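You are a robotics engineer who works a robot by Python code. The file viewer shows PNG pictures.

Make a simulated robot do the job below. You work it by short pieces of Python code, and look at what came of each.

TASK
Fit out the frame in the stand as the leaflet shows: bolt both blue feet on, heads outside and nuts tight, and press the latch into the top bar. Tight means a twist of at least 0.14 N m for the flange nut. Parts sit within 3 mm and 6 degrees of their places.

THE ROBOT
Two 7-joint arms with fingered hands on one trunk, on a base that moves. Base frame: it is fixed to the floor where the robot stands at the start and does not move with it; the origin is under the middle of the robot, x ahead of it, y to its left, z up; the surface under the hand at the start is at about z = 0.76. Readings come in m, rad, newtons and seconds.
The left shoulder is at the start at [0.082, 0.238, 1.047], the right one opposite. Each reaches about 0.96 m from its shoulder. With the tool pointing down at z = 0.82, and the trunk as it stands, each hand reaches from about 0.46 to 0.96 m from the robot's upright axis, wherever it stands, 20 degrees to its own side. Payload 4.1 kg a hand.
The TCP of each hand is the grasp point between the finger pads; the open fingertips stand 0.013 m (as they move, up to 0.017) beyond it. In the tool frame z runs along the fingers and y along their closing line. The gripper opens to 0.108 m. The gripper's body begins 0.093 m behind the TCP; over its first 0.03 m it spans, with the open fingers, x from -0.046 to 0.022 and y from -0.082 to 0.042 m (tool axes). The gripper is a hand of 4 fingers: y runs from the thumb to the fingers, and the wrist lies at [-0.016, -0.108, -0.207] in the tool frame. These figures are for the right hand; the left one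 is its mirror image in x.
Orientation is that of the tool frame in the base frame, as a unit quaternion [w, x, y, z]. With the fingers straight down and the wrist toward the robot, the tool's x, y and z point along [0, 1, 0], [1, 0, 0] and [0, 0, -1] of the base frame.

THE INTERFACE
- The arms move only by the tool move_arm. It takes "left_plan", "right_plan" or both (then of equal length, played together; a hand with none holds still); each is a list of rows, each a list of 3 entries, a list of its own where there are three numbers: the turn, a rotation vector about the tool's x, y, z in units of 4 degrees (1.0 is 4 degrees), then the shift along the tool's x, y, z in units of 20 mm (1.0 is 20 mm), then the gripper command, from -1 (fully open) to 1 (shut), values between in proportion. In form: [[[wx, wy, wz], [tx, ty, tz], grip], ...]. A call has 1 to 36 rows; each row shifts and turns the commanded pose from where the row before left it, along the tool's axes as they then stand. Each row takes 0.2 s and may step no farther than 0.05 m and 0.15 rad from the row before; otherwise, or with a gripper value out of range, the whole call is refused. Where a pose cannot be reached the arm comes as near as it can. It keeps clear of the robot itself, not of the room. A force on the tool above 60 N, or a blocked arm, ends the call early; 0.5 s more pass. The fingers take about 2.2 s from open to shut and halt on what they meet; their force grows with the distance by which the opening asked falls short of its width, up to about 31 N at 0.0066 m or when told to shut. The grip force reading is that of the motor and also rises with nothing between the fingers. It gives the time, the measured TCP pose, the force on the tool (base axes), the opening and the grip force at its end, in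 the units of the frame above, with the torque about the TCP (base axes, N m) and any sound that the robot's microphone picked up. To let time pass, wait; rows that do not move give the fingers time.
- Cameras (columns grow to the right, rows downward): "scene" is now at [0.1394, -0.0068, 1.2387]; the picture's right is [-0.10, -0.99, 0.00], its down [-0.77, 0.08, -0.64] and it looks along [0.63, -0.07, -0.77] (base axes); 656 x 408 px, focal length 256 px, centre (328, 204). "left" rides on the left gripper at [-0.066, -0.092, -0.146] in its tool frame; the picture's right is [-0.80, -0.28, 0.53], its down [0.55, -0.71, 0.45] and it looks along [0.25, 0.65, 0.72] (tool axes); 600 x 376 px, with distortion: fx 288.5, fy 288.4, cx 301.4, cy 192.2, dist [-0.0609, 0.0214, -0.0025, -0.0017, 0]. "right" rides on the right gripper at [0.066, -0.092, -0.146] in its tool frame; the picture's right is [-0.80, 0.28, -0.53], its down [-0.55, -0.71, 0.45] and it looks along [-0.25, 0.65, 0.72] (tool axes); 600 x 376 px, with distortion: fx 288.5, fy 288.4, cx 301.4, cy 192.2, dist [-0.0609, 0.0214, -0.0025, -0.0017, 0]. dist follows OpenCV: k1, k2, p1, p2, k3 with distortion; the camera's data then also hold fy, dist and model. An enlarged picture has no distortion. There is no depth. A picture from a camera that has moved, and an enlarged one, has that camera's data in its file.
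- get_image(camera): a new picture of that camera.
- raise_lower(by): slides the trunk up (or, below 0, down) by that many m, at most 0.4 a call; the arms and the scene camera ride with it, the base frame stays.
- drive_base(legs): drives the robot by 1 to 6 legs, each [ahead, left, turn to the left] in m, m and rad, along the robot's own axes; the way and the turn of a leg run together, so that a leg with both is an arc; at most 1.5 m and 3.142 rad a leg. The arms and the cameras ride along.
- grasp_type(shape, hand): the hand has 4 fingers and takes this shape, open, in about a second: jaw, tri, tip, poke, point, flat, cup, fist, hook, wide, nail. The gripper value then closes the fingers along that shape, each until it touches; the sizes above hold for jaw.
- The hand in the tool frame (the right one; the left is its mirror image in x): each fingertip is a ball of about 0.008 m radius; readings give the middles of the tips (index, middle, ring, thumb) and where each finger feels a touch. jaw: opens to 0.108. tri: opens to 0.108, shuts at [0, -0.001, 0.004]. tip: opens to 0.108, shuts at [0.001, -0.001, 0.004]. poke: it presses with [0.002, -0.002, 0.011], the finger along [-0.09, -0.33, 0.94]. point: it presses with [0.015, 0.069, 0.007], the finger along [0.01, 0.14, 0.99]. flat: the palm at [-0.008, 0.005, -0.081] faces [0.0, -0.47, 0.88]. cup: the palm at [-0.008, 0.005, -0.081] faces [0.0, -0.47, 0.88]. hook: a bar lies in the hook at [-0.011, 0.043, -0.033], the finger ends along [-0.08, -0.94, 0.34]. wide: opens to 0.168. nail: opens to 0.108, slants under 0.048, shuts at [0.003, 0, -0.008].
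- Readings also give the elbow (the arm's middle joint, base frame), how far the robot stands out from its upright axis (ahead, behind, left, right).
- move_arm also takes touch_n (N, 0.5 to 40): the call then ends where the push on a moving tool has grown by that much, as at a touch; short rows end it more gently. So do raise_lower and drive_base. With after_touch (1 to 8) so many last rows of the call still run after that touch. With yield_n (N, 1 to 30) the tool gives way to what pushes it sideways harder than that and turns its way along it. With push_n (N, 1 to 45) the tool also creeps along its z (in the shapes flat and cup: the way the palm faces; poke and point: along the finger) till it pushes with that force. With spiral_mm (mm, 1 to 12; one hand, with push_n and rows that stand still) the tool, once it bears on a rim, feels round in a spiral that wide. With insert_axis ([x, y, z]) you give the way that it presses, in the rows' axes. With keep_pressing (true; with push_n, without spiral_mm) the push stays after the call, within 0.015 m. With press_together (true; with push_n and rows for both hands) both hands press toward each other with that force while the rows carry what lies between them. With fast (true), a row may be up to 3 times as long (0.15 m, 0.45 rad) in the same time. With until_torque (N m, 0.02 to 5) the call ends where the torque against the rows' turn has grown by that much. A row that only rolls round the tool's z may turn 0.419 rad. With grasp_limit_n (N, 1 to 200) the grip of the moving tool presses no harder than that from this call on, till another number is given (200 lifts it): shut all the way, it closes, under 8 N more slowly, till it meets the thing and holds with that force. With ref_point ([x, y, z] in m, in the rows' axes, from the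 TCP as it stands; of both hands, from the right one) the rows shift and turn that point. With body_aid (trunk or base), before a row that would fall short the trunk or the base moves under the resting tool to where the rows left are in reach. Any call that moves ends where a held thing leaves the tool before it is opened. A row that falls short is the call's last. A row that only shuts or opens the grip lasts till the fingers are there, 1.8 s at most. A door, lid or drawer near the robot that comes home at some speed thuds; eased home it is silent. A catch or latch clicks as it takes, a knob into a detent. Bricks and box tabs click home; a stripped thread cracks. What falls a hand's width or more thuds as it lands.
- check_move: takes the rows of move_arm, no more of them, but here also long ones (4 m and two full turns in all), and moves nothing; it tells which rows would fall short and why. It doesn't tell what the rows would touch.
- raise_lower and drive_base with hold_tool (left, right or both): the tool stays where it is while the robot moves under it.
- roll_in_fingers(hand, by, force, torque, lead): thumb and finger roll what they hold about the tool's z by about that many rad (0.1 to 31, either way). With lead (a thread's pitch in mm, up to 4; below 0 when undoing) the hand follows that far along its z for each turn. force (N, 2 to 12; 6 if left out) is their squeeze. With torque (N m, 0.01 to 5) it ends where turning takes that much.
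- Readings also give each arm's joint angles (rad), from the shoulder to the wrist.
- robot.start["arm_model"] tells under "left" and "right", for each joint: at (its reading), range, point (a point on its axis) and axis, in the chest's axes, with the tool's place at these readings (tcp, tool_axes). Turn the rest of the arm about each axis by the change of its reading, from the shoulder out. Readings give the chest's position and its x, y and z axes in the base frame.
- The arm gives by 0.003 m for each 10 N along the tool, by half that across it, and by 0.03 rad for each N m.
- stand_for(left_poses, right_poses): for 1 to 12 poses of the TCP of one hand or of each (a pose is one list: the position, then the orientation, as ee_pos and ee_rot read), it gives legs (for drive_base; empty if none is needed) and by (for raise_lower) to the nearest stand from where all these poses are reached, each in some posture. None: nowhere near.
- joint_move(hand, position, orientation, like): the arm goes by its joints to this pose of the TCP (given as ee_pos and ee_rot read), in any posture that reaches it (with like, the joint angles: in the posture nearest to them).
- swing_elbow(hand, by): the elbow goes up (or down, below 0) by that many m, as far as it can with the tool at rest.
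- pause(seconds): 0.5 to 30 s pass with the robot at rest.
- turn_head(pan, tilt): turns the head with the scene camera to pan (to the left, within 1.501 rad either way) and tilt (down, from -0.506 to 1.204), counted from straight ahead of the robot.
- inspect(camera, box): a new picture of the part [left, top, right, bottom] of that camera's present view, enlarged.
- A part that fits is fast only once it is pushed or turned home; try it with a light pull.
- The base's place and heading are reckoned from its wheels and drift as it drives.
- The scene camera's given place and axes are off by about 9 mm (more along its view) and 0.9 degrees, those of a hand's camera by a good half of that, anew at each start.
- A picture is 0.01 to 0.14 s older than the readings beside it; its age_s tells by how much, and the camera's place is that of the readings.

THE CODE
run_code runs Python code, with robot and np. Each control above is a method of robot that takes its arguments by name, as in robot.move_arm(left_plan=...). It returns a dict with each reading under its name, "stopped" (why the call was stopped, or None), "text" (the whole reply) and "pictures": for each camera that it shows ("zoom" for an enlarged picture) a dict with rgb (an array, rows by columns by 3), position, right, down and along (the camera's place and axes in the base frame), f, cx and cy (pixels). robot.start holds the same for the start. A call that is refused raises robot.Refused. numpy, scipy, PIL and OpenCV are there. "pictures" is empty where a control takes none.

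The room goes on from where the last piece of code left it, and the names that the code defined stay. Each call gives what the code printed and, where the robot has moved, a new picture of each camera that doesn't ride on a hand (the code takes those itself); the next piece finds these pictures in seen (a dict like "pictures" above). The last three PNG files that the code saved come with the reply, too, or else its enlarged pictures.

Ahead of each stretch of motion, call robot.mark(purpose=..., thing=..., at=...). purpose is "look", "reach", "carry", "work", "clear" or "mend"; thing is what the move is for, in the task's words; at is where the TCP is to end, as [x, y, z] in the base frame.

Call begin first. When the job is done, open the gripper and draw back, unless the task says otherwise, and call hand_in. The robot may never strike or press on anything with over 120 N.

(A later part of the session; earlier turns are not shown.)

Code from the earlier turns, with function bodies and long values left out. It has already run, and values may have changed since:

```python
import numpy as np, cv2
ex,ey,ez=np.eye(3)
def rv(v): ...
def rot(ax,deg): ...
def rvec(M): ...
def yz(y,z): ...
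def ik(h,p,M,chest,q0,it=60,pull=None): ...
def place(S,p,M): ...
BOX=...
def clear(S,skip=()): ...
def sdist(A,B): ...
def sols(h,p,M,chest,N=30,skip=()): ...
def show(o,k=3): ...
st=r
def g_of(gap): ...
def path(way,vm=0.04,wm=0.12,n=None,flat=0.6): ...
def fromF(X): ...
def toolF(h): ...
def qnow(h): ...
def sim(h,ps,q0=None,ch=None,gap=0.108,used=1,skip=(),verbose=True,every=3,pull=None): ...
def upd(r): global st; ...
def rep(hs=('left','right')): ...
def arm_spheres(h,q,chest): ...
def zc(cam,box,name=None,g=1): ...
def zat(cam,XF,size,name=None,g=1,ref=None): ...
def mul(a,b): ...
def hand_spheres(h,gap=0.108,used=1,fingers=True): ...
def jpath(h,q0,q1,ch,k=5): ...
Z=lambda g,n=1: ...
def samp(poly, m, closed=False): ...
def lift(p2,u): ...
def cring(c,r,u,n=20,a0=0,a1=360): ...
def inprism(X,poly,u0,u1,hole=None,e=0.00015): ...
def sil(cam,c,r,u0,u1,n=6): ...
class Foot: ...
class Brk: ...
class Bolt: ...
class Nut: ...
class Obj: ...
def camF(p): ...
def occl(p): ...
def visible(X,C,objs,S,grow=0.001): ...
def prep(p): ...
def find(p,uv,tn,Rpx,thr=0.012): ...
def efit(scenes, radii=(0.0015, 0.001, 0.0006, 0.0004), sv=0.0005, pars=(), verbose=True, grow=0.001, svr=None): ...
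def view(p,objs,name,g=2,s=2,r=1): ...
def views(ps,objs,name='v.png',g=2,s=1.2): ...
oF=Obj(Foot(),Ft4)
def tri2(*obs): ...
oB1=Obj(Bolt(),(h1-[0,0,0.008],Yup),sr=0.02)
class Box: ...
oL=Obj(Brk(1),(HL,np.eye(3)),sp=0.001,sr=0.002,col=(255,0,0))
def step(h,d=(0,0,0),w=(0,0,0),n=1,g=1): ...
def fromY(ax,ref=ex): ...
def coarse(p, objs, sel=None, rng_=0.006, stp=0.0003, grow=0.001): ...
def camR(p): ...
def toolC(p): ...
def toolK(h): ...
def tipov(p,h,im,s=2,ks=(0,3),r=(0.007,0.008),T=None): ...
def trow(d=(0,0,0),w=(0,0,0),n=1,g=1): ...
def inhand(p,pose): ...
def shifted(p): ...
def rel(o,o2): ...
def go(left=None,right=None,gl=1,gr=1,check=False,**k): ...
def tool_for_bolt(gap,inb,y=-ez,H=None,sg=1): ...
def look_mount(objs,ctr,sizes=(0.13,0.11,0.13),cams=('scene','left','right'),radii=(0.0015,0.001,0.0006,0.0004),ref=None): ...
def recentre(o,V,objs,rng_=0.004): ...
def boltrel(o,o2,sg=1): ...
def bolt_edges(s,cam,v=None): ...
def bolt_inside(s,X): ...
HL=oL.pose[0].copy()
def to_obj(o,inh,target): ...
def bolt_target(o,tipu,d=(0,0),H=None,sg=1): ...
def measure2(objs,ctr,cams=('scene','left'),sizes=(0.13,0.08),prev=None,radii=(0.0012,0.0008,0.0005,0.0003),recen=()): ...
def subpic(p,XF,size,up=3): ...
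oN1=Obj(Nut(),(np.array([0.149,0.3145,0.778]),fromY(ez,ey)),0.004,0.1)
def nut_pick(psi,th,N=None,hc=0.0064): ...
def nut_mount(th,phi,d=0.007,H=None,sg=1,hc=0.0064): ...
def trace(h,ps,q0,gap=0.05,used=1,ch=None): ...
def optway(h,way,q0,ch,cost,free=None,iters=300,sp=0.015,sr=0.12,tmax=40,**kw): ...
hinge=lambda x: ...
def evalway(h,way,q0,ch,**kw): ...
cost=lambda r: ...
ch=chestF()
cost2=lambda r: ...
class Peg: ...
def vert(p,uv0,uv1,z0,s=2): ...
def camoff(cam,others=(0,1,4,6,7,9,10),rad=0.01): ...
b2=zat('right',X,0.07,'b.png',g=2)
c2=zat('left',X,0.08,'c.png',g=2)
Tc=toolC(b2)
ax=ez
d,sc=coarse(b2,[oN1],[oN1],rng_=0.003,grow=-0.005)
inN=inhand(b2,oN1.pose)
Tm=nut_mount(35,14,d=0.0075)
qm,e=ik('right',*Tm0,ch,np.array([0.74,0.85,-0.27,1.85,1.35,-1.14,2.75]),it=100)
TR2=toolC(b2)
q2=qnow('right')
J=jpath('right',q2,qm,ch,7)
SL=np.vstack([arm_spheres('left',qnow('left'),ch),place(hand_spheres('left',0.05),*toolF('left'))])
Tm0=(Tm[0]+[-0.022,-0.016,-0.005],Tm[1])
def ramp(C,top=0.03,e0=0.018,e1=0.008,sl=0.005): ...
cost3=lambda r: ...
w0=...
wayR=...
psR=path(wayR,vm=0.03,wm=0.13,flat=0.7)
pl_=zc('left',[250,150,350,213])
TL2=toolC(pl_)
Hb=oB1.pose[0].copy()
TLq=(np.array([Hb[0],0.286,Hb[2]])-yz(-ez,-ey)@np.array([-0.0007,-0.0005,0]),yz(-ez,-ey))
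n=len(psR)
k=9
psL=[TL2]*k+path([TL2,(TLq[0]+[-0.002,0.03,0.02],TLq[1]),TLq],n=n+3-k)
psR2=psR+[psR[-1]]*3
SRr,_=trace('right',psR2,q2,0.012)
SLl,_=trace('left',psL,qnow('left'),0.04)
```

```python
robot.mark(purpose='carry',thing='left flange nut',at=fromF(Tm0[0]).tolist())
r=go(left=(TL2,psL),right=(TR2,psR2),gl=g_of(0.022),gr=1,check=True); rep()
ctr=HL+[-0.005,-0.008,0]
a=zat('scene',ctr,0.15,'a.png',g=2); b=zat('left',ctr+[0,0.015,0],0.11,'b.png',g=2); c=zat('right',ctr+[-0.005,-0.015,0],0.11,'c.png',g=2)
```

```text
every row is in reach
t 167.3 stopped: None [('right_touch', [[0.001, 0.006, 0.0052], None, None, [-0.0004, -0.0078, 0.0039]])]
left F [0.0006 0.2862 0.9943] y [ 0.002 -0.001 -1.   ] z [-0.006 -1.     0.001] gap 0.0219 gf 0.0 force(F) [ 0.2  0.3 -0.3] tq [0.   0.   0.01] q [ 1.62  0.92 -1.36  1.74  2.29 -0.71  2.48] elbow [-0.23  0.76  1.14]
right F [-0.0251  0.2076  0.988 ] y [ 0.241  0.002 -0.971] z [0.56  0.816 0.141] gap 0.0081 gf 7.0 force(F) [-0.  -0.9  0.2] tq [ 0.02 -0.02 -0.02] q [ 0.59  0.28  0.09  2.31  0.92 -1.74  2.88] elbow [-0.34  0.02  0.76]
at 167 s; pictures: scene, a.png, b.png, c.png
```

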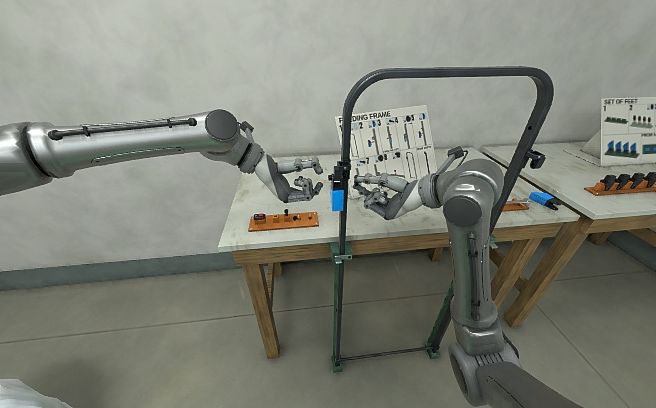

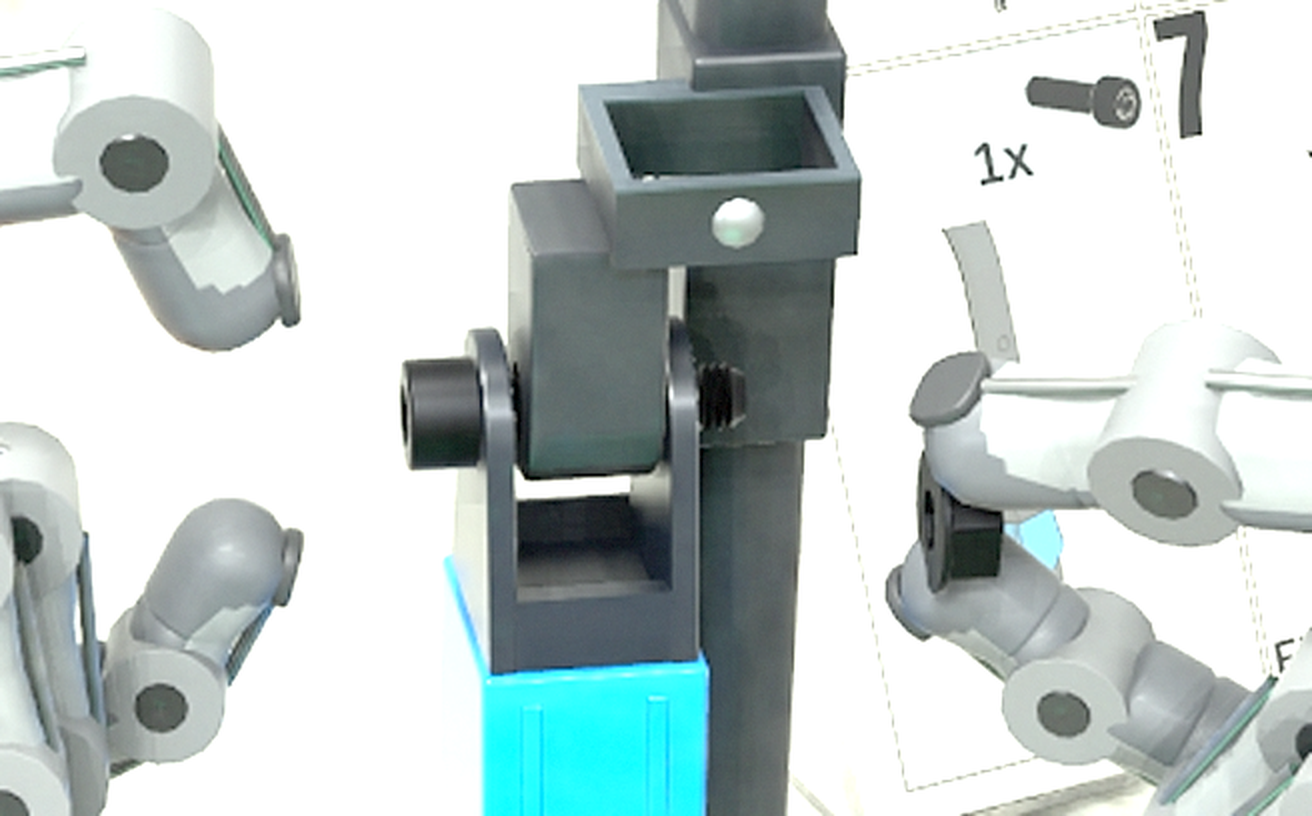

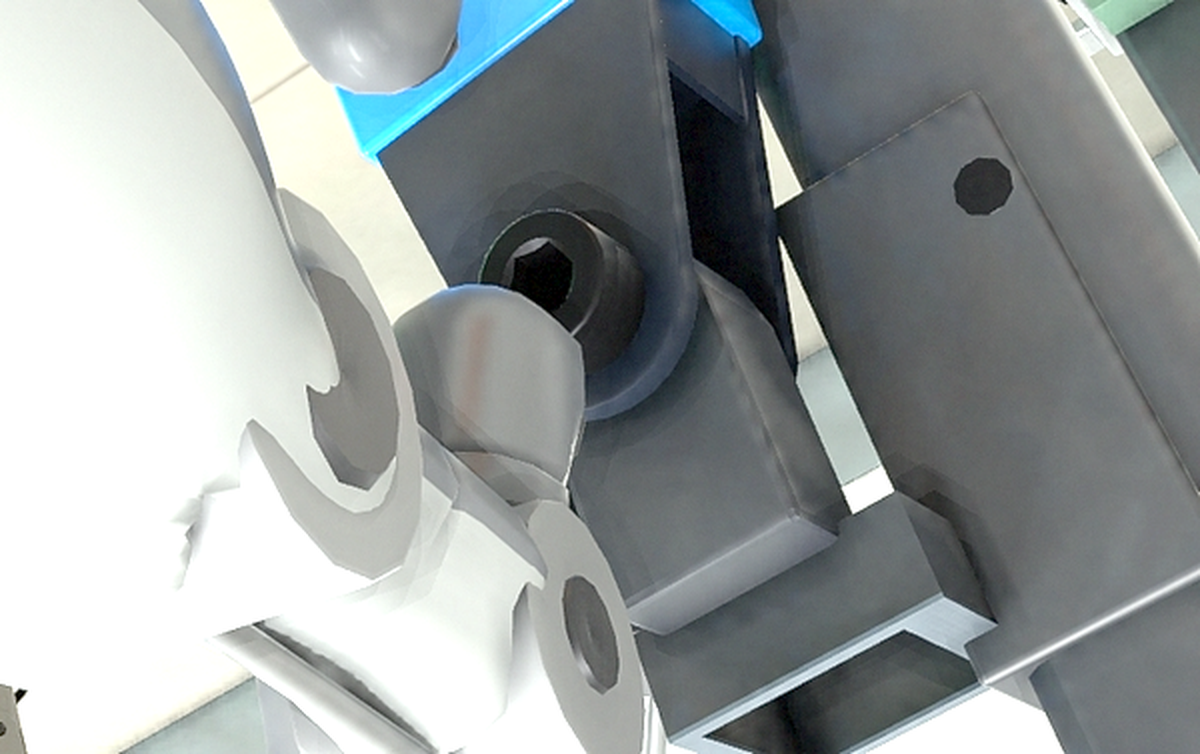

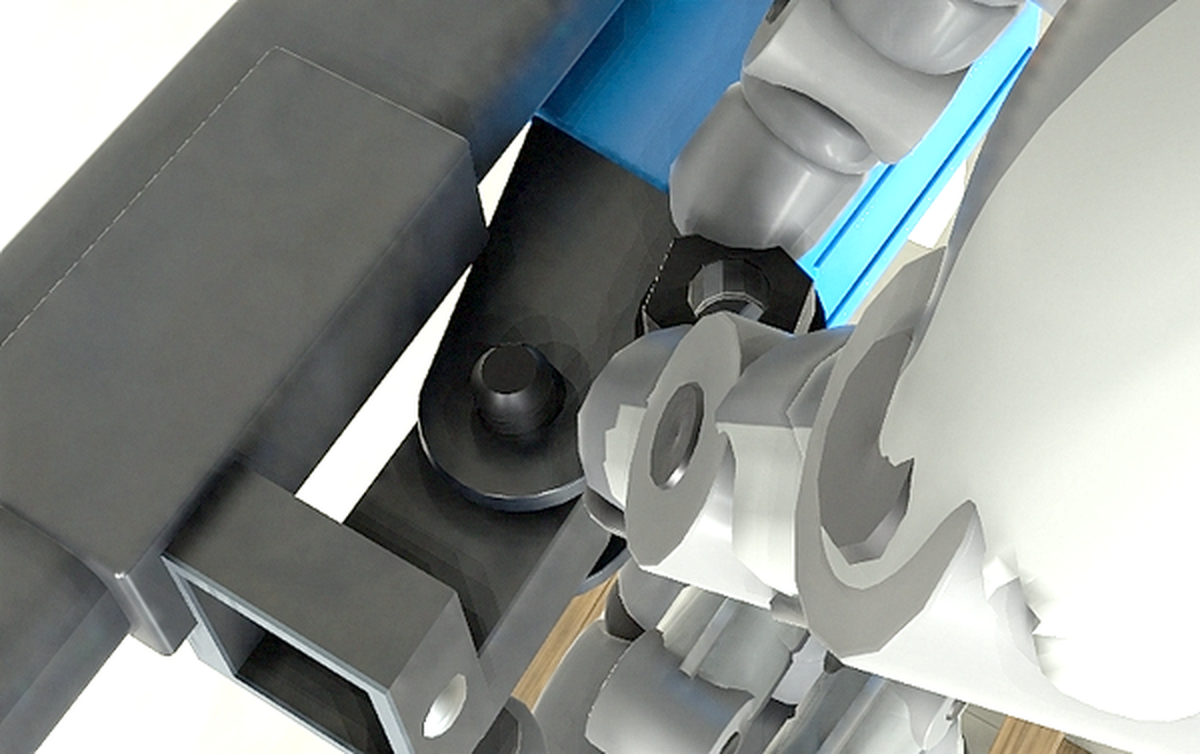

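```python
oN1.pose=mul(toolC(c),inN); oN1.sp=0.003; oN1.sr=0.15; oN1.col=(0,255,255); objs=[oL,oF,oB1,oN1]
V=[a,b,c]
for p in V:
    p['sv']=0.001 if p['cam']=='scene' else 0.002; p['dv0'],sc=coarse(p,objs,[oL],rng_=0.004)
oN1.pose=(oN1.pose[0]-c['dv0'],oN1.pose[1])
print(recentre(oN1,[a,c],objs,0.003))
efit([(V,objs)],grow=-0.004,radii=(0.0012,0.0008,0.0005,0.0003)); view(a,objs,'a.png',g=3); view(c,objs,'c.png',g=3)
def nutrel(oN,oB):
    tip=oB.pose[0]-oB.pose[1][:,1]*Bolt.par['L']/1000; d=oN.pose[0]-tip; ax=oN.pose[1][:,1]
    return 'nut face - tip',(d*1000).round(2),'nut axis n,z deg',np.degrees(ax[[0,2]]).round(2),'bolt axis',np.degrees(oB.pose[1][[0,2],1]).round(2)
print(rel(oF,oL),boltrel(oB1,oL)); print(nutrel(oN1,oB1)); inN=inhand(c,oN1.pose); print('nut in hand',(inN[0]*1000).round(1),inN[1][:,1].round(3)); print('head in left',inhand(b,oB1.pose)[0]*1000, st['left_fingertips'])
```

```text
[ 0.0001 -0.0003  0.0008]
Brk pos [-0.0012  0.2529  0.9971] d [-0.1   0.2   0.09] rot [ 0.02  0.   -0.02] +- [0.09 0.09 0.1 ] n [108, 65, 75]
Foot pos [-0.0013  0.2535  0.9947] d [-0.09  0.32  0.05] rot [0.16 0.15 0.12] +- [0.15 0.18 0.17] n [96, 64, 82]
Bolt pos [-0.001   0.2658  0.9955] d [ 0.09  0.36 -0.01] rot [-0.3   0.    0.09] +- [0.21 1.72 0.23] n [66, 33, 29]
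Nut pos [-0.024   0.2163  0.9906] d [-0.04  0.22 -0.09] rot [-3.54 -3.32 -2.39] +- [0.56 1.14 0.42] n [60, 1, 39]
views [[-0.34, -0.34, -0.14], [-0.03, 1.03, -1.58], [1.03, 1.68, 2.48]] {}
(array([-0.12,  0.62, -2.43]), array([-0.54,  3.17,  0.16])) ('tip', array([  0.15, -18.69,  -1.57]), 'head', array([ 0.22, 12.96, -1.62]), 'tilt n,z deg', array([ 0.13, -0.09]))
('nut face - tip', array([-22.88, -17.89,  -4.84]), 'nut axis n,z deg', array([-2.27,  1.38]), 'bolt axis', array([0.3 , 0.19]))
nut in hand [-3.7 -2.1  9.2] [ 0.55  -0.037 -0.834]
head in left [ 0.1675  0.1825 21.2727] [[-0.0023, 0.0194, -0.0078], [0.0088, -0.0037, -0.0507], [0.0269, -0.0076, -0.0596], [0.0009, -0.0201, -0.0088]]
at 167 s; pictures: a.png, c.png
```

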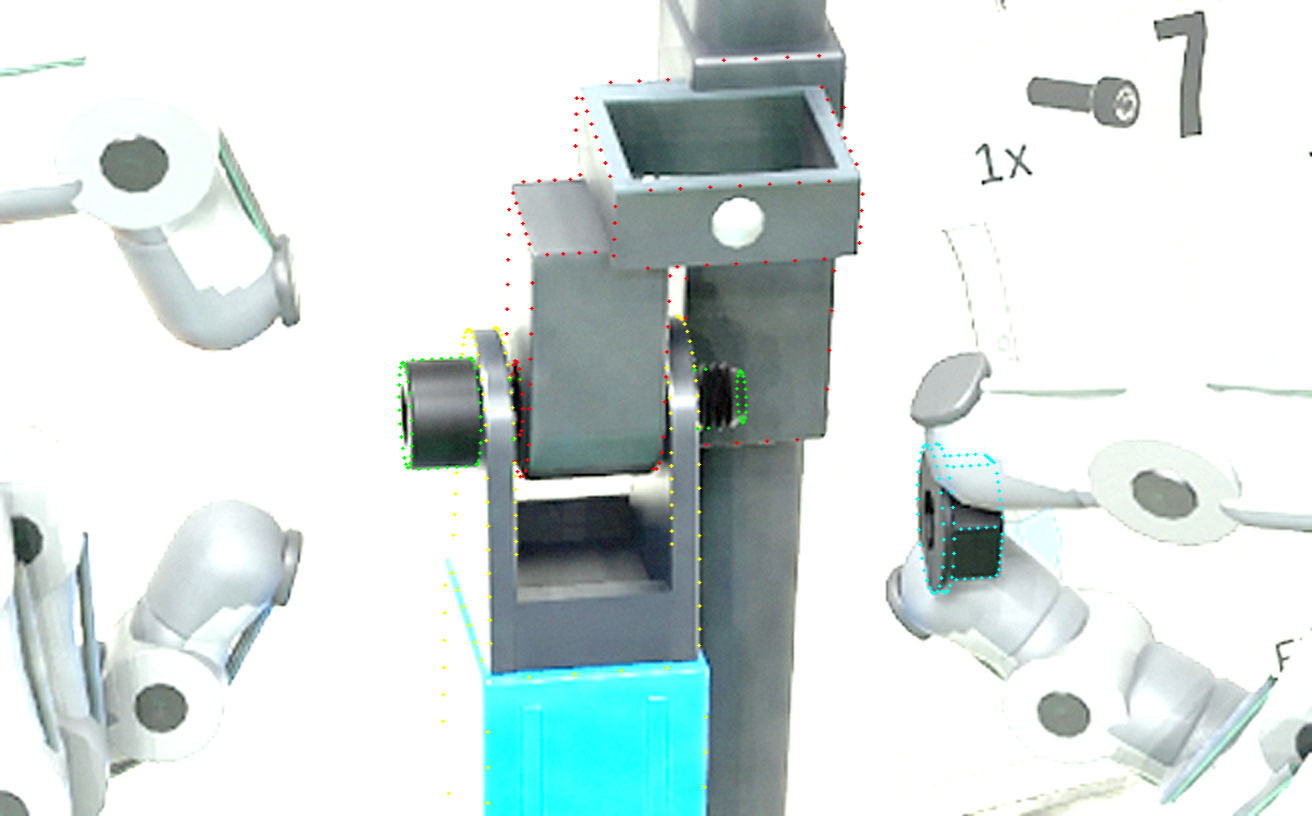

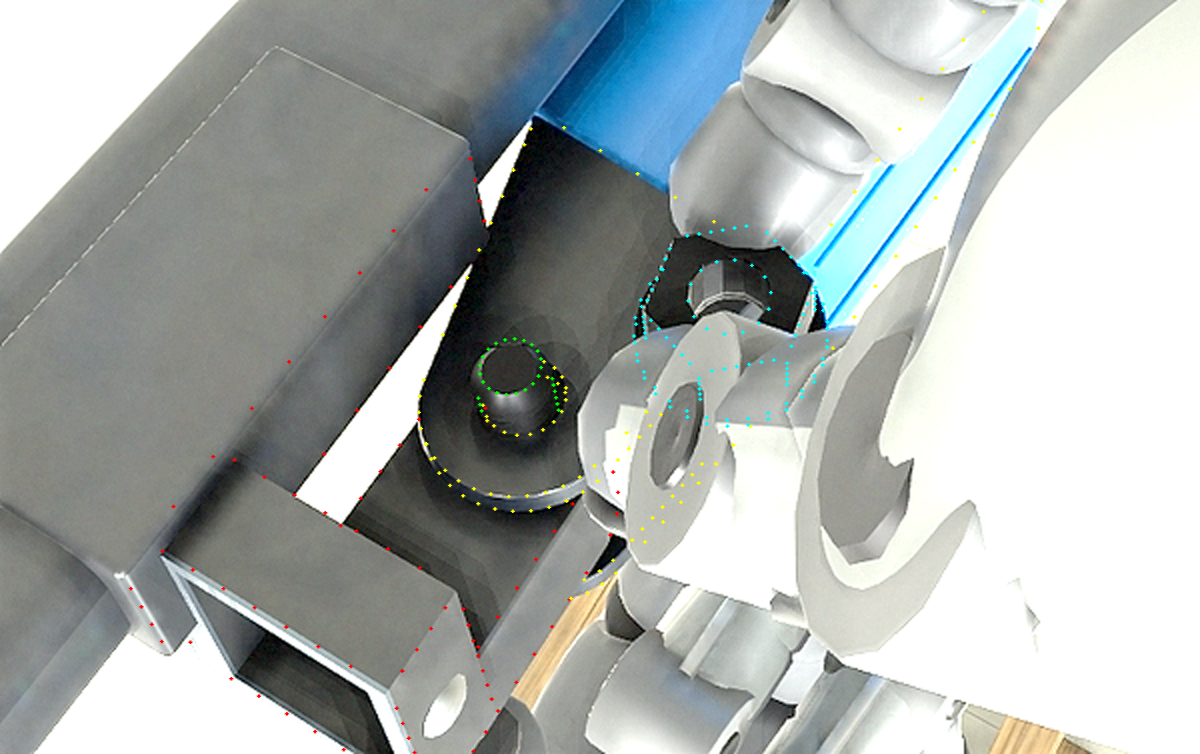

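```python
def nut_target(oN,oB,gap,d=(0,0)):
    ax=-oB.pose[1][:,1]; ax=np.sign(ax[1])*ey; tip=oB.pose[0]-oB.pose[1][:,1]*Bolt.par['L']/1000
    return tip+ax*gap+[d[0],0,d[1]], rv(np.cross(oN.pose[1][:,1],ax))@oN.pose[1]
T0,T1=to_obj(oN1,inN,nut_target(oN1,oB1,0.003)); d=T1[0]-T0[0]
psR=path([T0,(T0[0]+d*[0.7,0.4,0.7],T1[1]),T1],n=7)
TLc=toolC(b); psL=path([TLc,(TLc[0]+TLc[1]@np.array([0.002,0.0003,0.0198]),TLc[1])],n=7)
robot.mark(purpose='carry',thing='left flange nut',at=fromF(T1[0]).tolist())
r=go(left=(TLc,psL),right=(T0,psR),gl=g_of(0.018),gr=1,touch_n=2.5); rep()
def look3(objs,ctr,sizes=(0.12,0.09,0.09),cams=('scene','left','right'),radii=(0.0012,0.0008,0.0005,0.0003),recen=(),ref=None,g=3,grow=-0.004):
    V=[zat(cm,ctr,sz) for cm,sz in zip(cams,sizes)]
    for p in V:
        p['sv']=0.001 if p['cam']=='scene' else 0.002; p['dv0'],sc=coarse(p,objs,[ref or objs[0]],rng_=0.005)
    for o,idx in recen: print('recentre',(recentre(o,[V[i] for i in idx],objs,0.003)*1000).round(1))
    efit([(V,objs)],grow=grow,radii=radii)
    for p,nm in zip(V,'abc'): view(p,objs,nm+'.png',g=g,r=0.7)
    return V
oN1.pose=mul(T1,inN)
a,b,c=look3(objs,HL+[0,-0.005,0],recen=[(oN1,(0,2))])
print(rel(oF,oL),boltrel(oB1,oL)); print(nutrel(oN1,oB1)); print('nut in hand',(inhand(c,oN1.pose)[0]*1000).round(1)); print('head in left',inhand(b,oB1.pose)[0]*1000, st['left_fingertips'])
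```

```text
t 169.2 stopped: None [('right_touch', [[0.0014, 0.006, 0.0049], None, None, [0.0, -0.0072, 0.0044]])]
left F [-0.0021  0.2656  0.9927] y [-0.  0. -1.] z [-0.004 -1.     0.   ] gap 0.0199 gf 0.1 force(F) [-0.1  0.2  0.2] tq [-0.02  0.05  0.02] q [ 1.64  0.88 -1.39  1.73  2.28 -0.67  2.5 ] elbow [-0.22  0.74  1.15]
right F [-0.0029  0.2239  0.9931] y [ 0.239  0.035 -0.97 ] z [0.532 0.832 0.161] gap 0.0082 gf 7.8 force(F) [ 0.1  1.1 -0.1] tq [-0.03  0.    0.  ] q [ 0.63  0.26  0.07  2.22  0.93 -1.69  2.84] elbow [-0.33  0.04  0.77]
recentre [-0.   0.9  1.3]
Brk pos [-0.0011  0.2529  0.9972] d [0.13 0.05 0.13] rot [ 0.08 -0.07 -0.05] +- [0.09 0.1  0.1 ] n [92, 46, 56]
Foot pos [-0.0015  0.2532  0.9949] d [-0.13 -0.25  0.24] rot [-0.04 -0.11 -0.19] +- [0.19 0.33 0.22] n [90, 55, 22]
Bolt pos [-0.001   0.2657  0.9957] d [-0.01 -0.09  0.13] rot [-1.14  0.01 -0.06] +- [0.36 1.72 0.49] n [63, 32]
Nut pos [-0.0015  0.2322  0.9966] d [-0.37  0.1  -0.17] rot [-1.24  0.48  0.05] +- [0.67 1.04 0.5 ] n [58, 26, 39]
views [[-0.29, -0.34, -0.34], [0.17, -0.24, 0.83], [1.3, 1.61, 1.21]] {}
(array([-0.38,  0.32, -2.32]), array([-0.66,  3.13,  0.01])) ('tip', array([ -0.  , -18.83,  -0.91]), 'head', array([ 0.07, 12.81, -1.63]), 'tilt n,z deg', array([ 0.13, -1.31]))
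('nut face - tip', array([-0.33, -1.86,  0.41]), 'nut axis n,z deg', array([0.05, 1.24]), 'bolt axis', array([ 0.36, -0.95]))
nut in hand [-3.7 -2.   9.1]
head in left [-1.8654 -1.0242  0.079 ] [[-0.0017, 0.0163, -0.0084], [0.0088, -0.0037, -0.0507], [0.0269, -0.0076, -0.0596], [-0.0011, -0.0179, -0.009]]
at 170 s; pictures: scene, a.png, b.png, c.png
```

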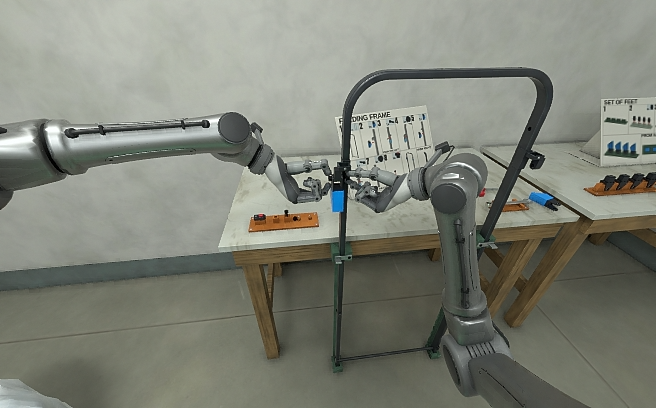

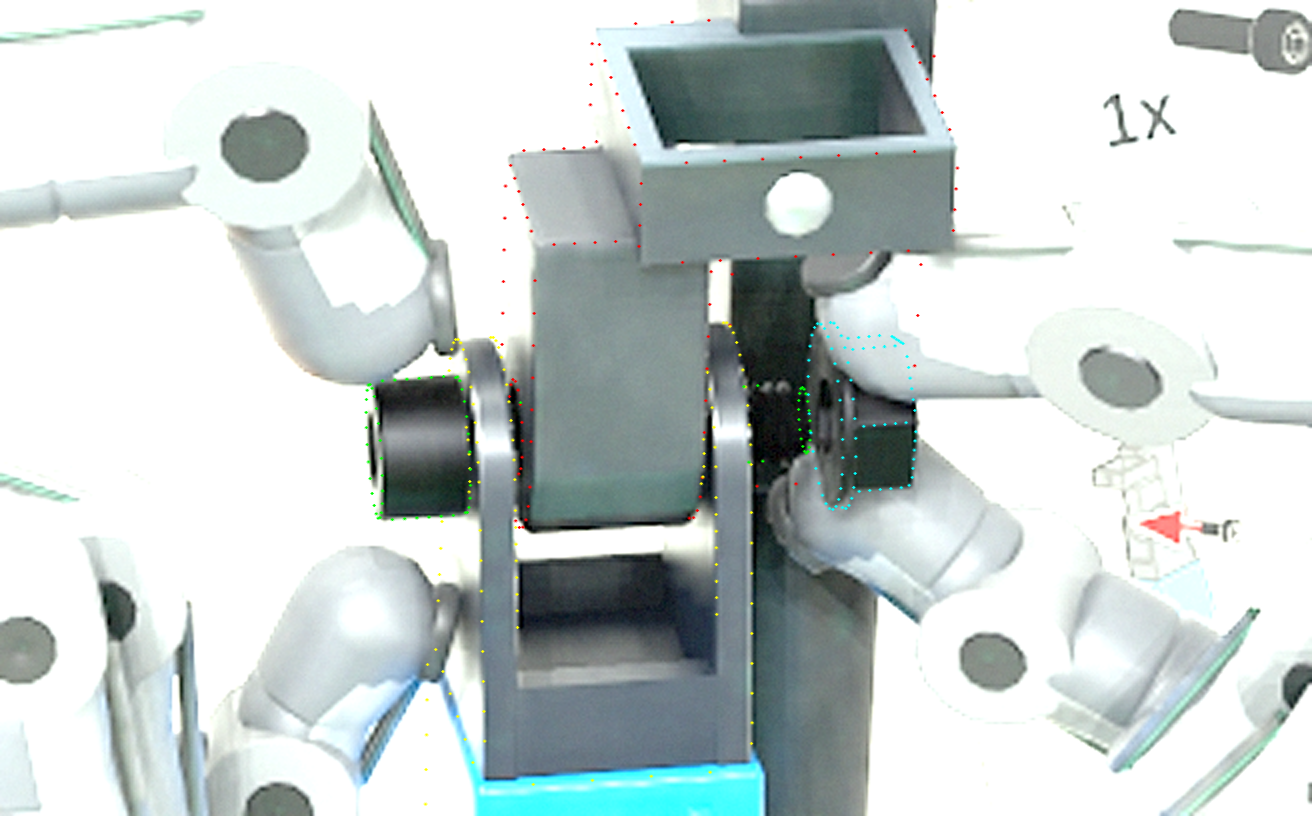

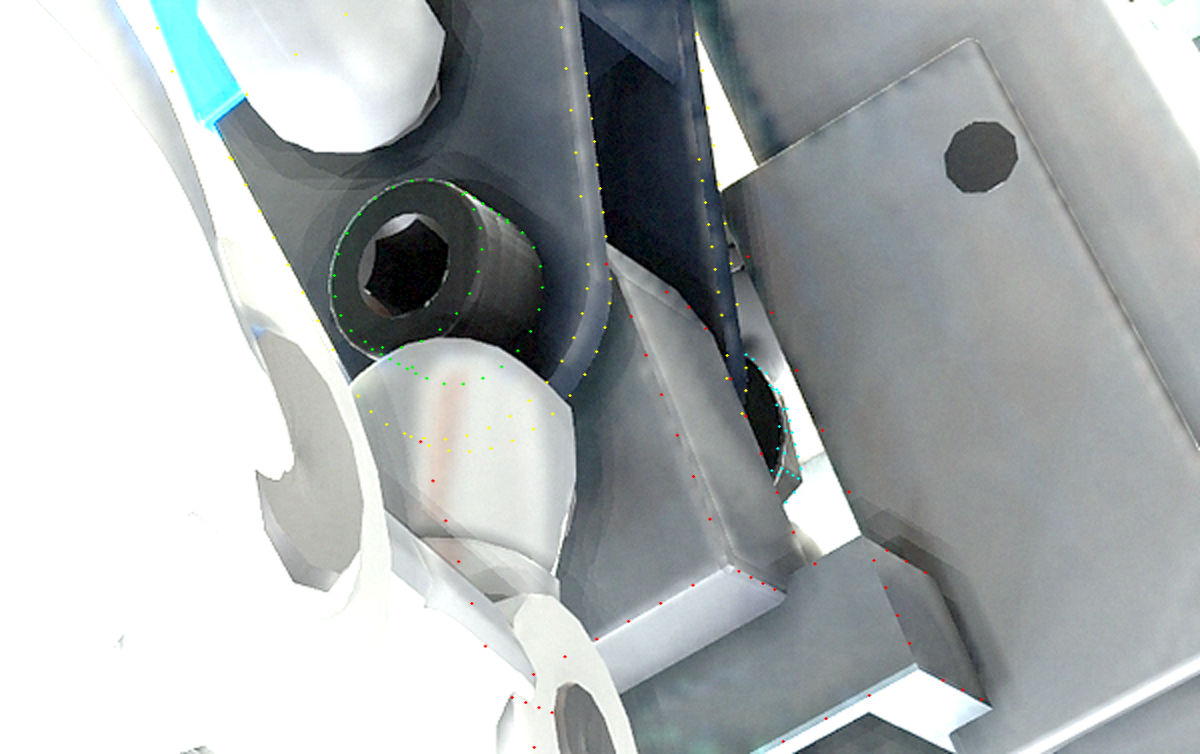

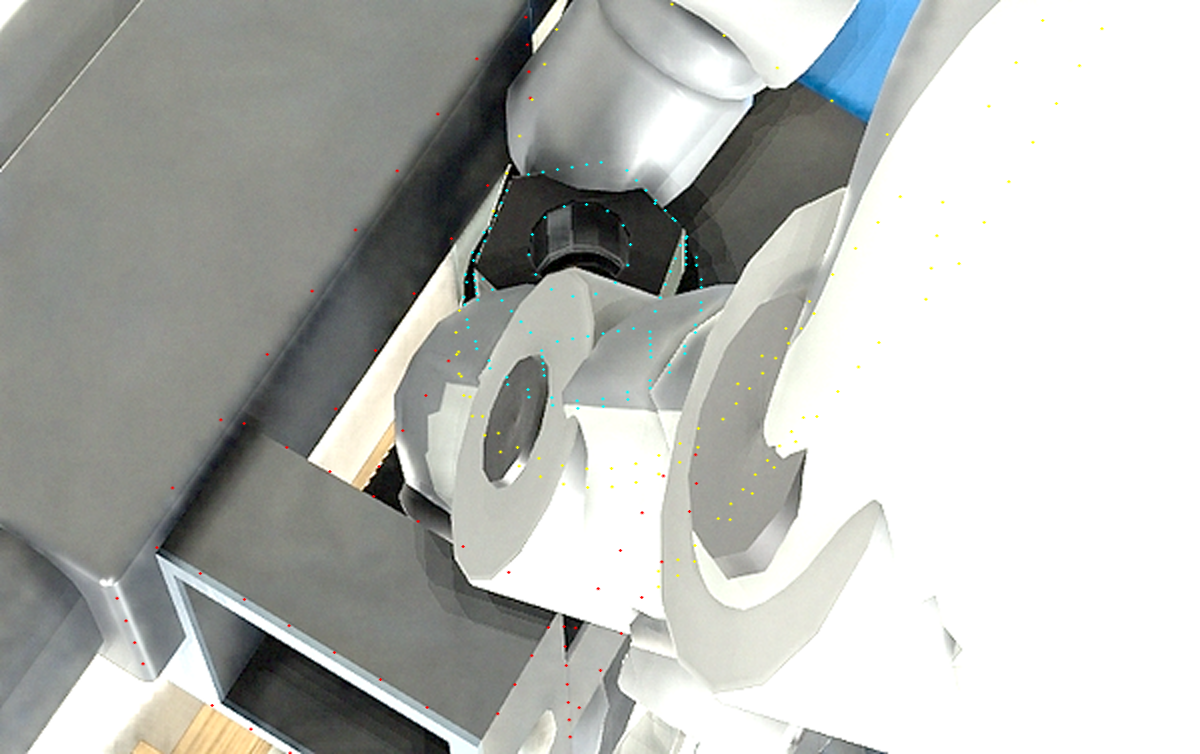

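```python
robot.mark(purpose='work',thing='left flange nut',at=fromF(toolF('right')[0]+[0,0.003,0]).tolist())
upd(robot.move_arm(left_plan=step('left',[0,0,0.0007],g=g_of(0.018))+Z(1,1),grasp_limit_n=7)); rep(); print(st['left_fingertips'])
upd(robot.move_arm(right_plan=step('right',[0.0002,0.004,-0.0002],n=4),touch_n=2.5)); rep()
a,b,c=look3(objs,HL+[0,-0.005,0],recen=[(oN1,(0,2))],g=2)
print(rel(oF,oL),boltrel(oB1,oL)); print(nutrel(oN1,oB1)); print('nut in hand',(inhand(c,oN1.pose)[0]*1000).round(1)); print('head in left',inhand(b,oB1.pose)[0]*1000)
```

```text
t 171.5 stopped: None [('left_touch', [[-0.0027, 0.0057, -0.0065], None, None, [-0.0015, -0.0061, -0.0055]]), ('right_touch', [[0.0013, 0.0062, 0.0049], None, None, [-0.0008, -0.008, 0.0039]])]
left F [-0.0016  0.2667  0.9933] y [ 0.002 -0.001 -1.   ] z [-0.006 -1.     0.001] gap 0.0069 gf 7.0 force(F) [0.7 1.4 1.2] tq [ 0.    0.   -0.01] q [ 1.64  0.88 -1.39  1.73  2.28 -0.68  2.5 ] elbow [-0.23  0.74  1.15]
right F [-0.0025  0.2235  0.9932] y [ 0.239  0.035 -0.97 ] z [0.532 0.832 0.161] gap 0.0082 gf 7.1 force(F) [ 0.6 -0.1  0. ] tq [ 0.02 -0.05  0.03] q [ 0.63  0.26  0.07  2.22  0.93 -1.69  2.84] elbow [-0.33  0.04  0.77]
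[[-0.003, 0.0113, -0.0087], [0.0089, -0.0038, -0.0574], [0.0272, -0.0073, -0.0662], [-0.002, -0.0116, -0.0086]]
t 173.0 stopped: stopped in row 4 (right hand): the force on the tool changed by as much as was asked; the commanded pose now lies on the row's line, as far along as the tool got [('left_touch', [[-0.0022, 0.0063, -0.0024], None, None, [0.0002, -0.0049, -0.0029]]), ('right_touch', [[0.0007, 0.0062, 0.0055], None, None, [0.0002, -0.0075, 0.0038]])]
left F [-0.0001  0.2677  0.995 ] y [ 0.002 -0.001 -1.   ] z [-0.003 -1.     0.001] gap 0.0068 gf 4.9 force(F) [0.2 1.3 0.7] tq [-0.01  0.02  0.03] q [ 1.64  0.88 -1.39  1.73  2.28 -0.68  2.5 ] elbow [-0.23  0.75  1.15]
right F [-0.0019  0.2249  0.9938] y [ 0.239  0.035 -0.97 ] z [0.532 0.832 0.161] gap 0.01 gf 7.0 force(F) [ 0.9 -0.8 -0.4] tq [-0.01 -0.01 -0.01] q [ 0.63  0.26  0.07  2.22  0.93 -1.69  2.84] elbow [-0.33  0.04  0.77]
recentre [ 0.7  1.3 -1.1]
Brk pos [-0.001   0.2529  0.9972] d [0.06 0.03 0.01] rot [ 0.   -0.03 -0.02] +- [0.1  0.1  0.09] n [82, 46, 53]
Foot pos [-0.0014  0.252   0.995 ] d [ 0.04 -1.26  0.09] rot [-0.51 -0.42 -0.06] +- [0.22 0.31 0.23] n [102, 47, 21]
Bolt pos [-0.0008  0.2652  0.9957] d [ 0.17 -0.53  0.06] rot [ 0.28 -0.01 -0.27] +- [0.49 1.72 0.57] n [48, 23]
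Nut pos [-0.0013  0.2336  0.9961] d [-0.51  0.09  0.61] rot [ 0.57 -1.1  -0.12] +- [0.7  0.85 0.51] n [53, 26, 40]
views [[-0.13, -0.38, -0.24], [-1.02, -1.25, -1.15], [1.71, 1.8, 2.52]] {}
(array([-0.39, -0.98, -2.23]), array([-1.17,  2.74, -0.04])) ('tip', array([ -0.03, -19.39,  -1.02]), 'head', array([ 0.18, 12.25, -1.59]), 'tilt n,z deg', array([ 0.38, -1.04]))
('nut face - tip', array([-0.13,  0.06,  0.04]), 'nut axis n,z deg', array([-0.08,  0.66]), 'bolt axis', array([ 0.63, -0.67]))
nut in hand [-3.3 -2.   8.7]
head in left [-1.5593  0.9254  3.4445]
at 173 s; pictures: scene, a.png, b.png, c.png
```

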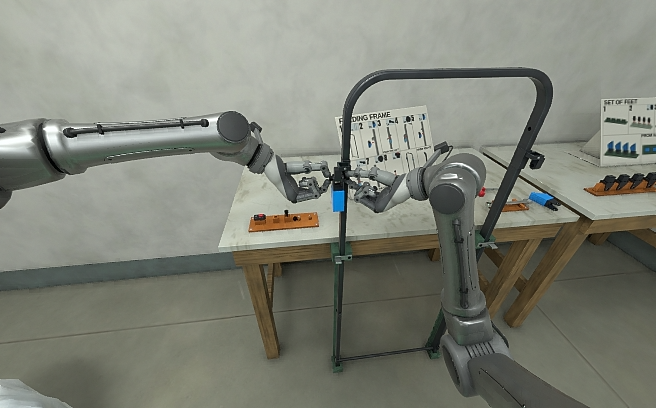

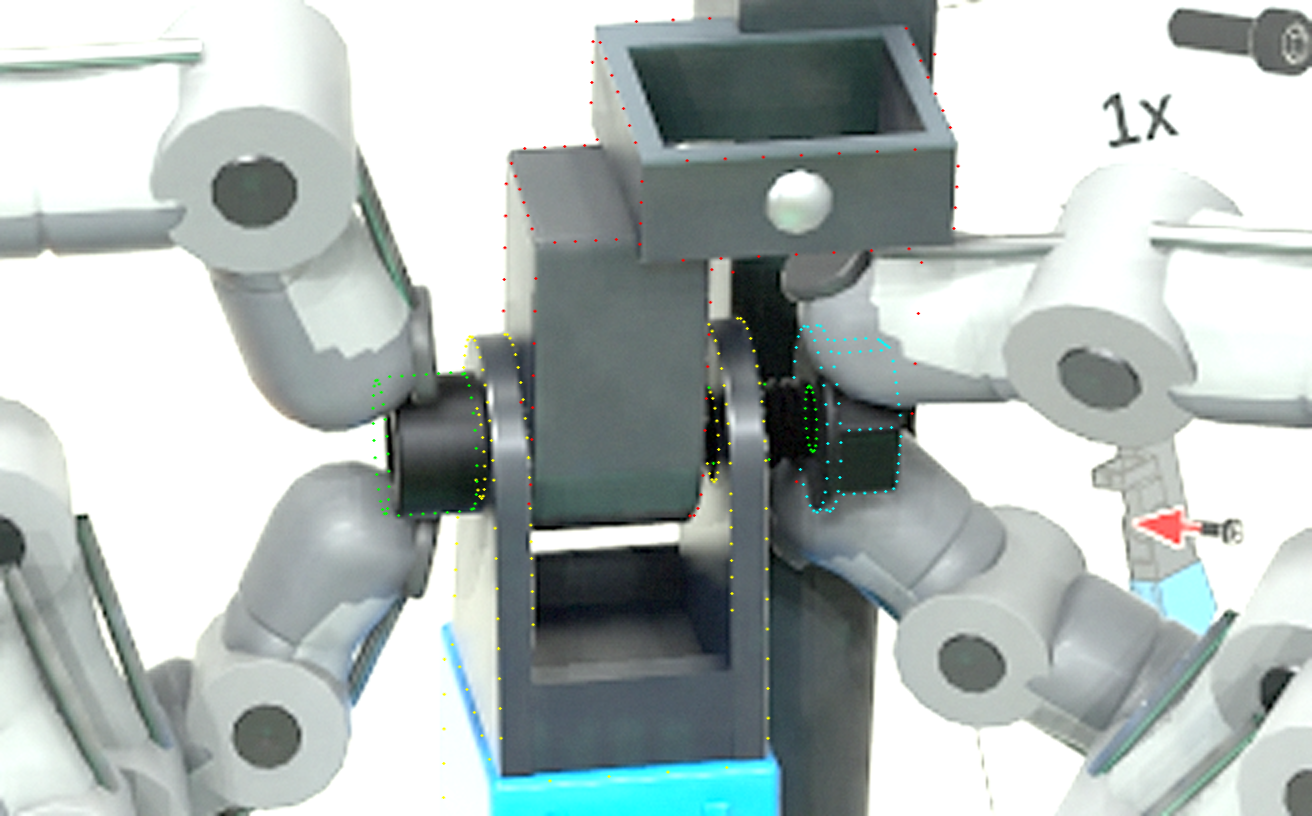

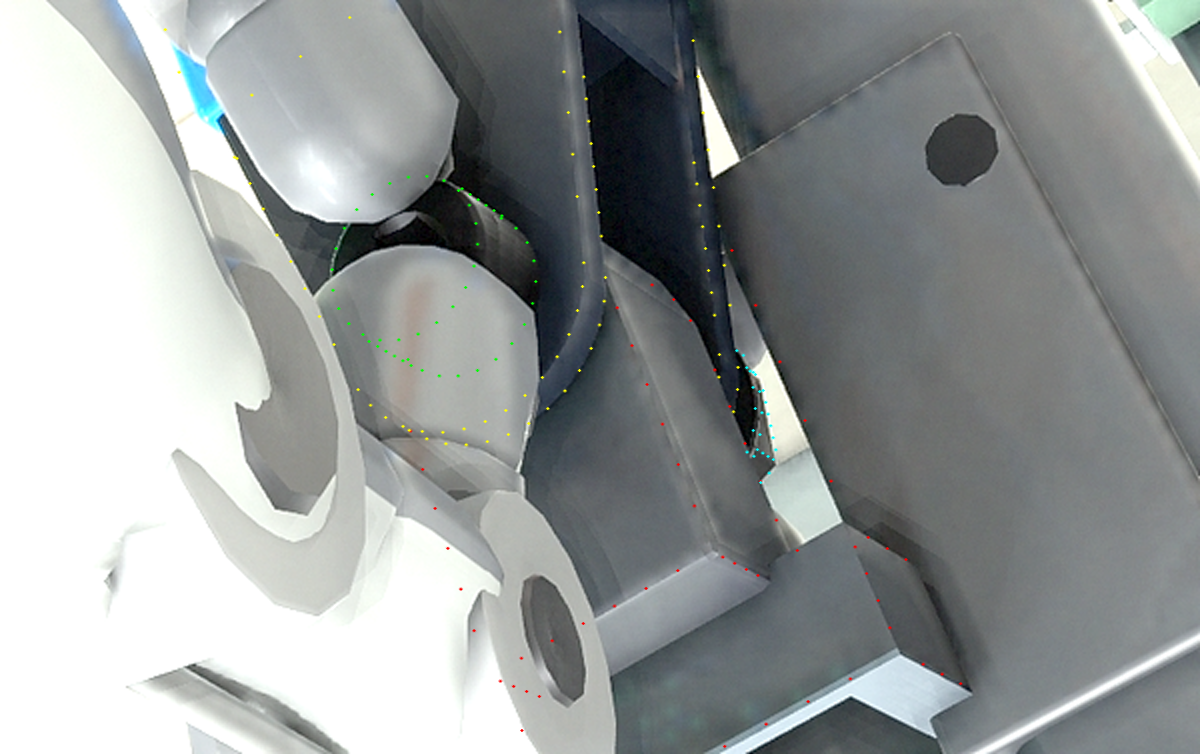

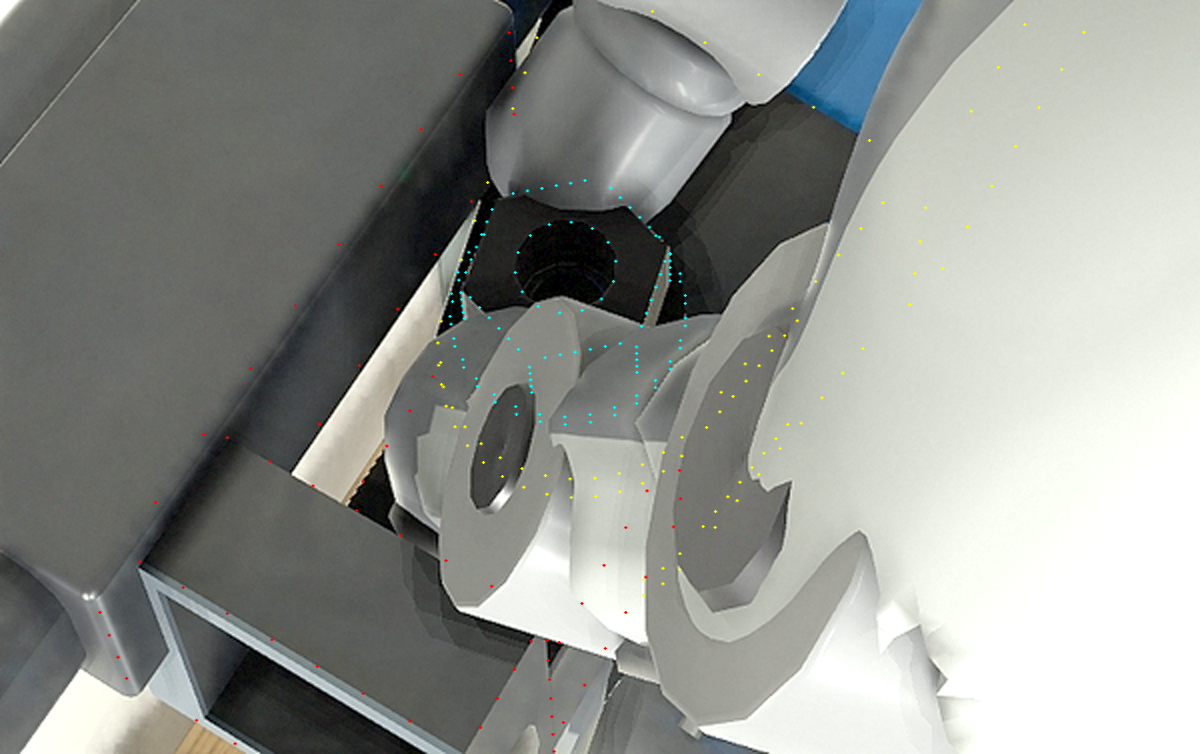

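```python
robot.mark(purpose='work',thing='left bolt and flange nut',at=fromF(toolF('left')[0]+[0,-0.004,0]).tolist())
g=g_of(0.015)
upd(robot.move_arm(left_plan=Z(g,1)+step('left',[0,-0.0038,0],n=2,g=g),right_plan=Z(1,1)+step('right',[0,0.0009,0],n=2))); rep()
a0=zat('scene',HL+[0,-0.005,0],0.12,'a.png',g=2)
r=upd(robot.roll_in_fingers(hand='left',by=3.14,force=6)); print(r['text'][:900]); rep()
a=zat('scene',HL+[0,-0.005,0],0.12,'b.png',g=2); b=zat('left',HL+[0,0.015,0],0.08,'c.png',g=3)
```

```text
t 174.9 stopped: None [('left_touch', [[-0.0063, 0.0125, -0.0002], None, None, None]), ('right_touch', [[0.0008, 0.0055, 0.0042], None, None, [0.0, -0.0068, 0.0024]])]
left F [-0.0018  0.2643  0.9943] y [-0.  0. -1.] z [-0.004 -1.     0.   ] gap 0.0157 gf 0.1 force(F) [ 0.2  2.  -0.9] tq [ 0.02 -0.    0.  ] q [ 1.65  0.87 -1.39  1.73  2.28 -0.67  2.5 ] elbow [-0.23  0.74  1.15]
right F [-0.0019  0.225   0.9939] y [ 0.24   0.035 -0.97 ] z [0.533 0.831 0.161] gap 0.01 gf 6.9 force(F) [ 0.2 -0.  -0.7] tq [ 0.   -0.01 -0.01] q [ 0.63  0.26  0.07  2.22  0.93 -1.69  2.84] elbow [-0.33  0.04  0.77]
t: 211.1
left_ee_pos: [0.4786, 0.355, 0.9957]
left_ee_rot: [0.103, -0.108, -0.698, 0.7]
left_force: [-0.1, -0.4, -0.1]
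left_mean force: [0.15, 0.29, -0.13]
left_torque: [0.04, -0.02, 0.02]
left_finger_gap: 0.0125
left_grip_force: 0.0
left_shape: nail
left_fingertips: [[-0.0024, 0.0137, -0.0085], [0.0091, -0.0057, -0.0511], [0.0269, -0.0082, -0.0594], [-0.0008, -0.0155, -0.0095]]
left_joint angles: [1.48, 0.857, -1.154, 1.754, 2.07, -0.813, 2.625]
left_elbow: [0.4062, 0.8861, 1.094]
right_ee_pos: [0.4684, 0.313, 0.9921]
right_ee_rot: [0.663, -0.613, 0.21, -0.375]
right_force: [0.6, 0.6, -0.6]
right_mean force: [-0.13, -0.33, -0.08]
right_torque: [-0.01, 0.02, 0.0]
right_finger_gap: 0.0104
right_grip_force: 7.3
right_shape: tip
right_fingertips: [[0.0013, 0.0104, 0.004], [-0.0084, -0.0031, -0.0631], [-0.0274, -0.0054, -0.0697], [0.0004, -0.0132, 0.0019]]
right_touch: [[0.0008, 0.0071, 0.00
t 211.1 stopped: None [('right_touch', [[0.0008, 0.0071, 0.0036], None, None, [0.001, -0.0067, 0.0028]])]
left F [-0.0045  0.2689  0.9957] y [ 0.007 -0.002 -1.   ] z [-0.015 -1.     0.002] gap 0.0125 gf 0.0 force(F) [ 0.  -0.4 -0.1] tq [ 0.04 -0.01  0.02] q [ 1.48  0.86 -1.15  1.75  2.07 -0.81  2.62] elbow [-0.22  0.76  1.09]
right F [-0.0025  0.2258  0.9921] y [ 0.239  0.036 -0.97 ] z [0.524 0.836 0.16 ] gap 0.0104 gf 7.3 force(F) [ 0.4  0.7 -0.6] tq [-0.02  0.02  0.  ] q [ 0.64  0.26  0.07  2.22  0.94 -1.7   2.84] elbow [-0.33  0.04  0.77]
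at 211 s; pictures: scene, a.png, b.png, c.png
```

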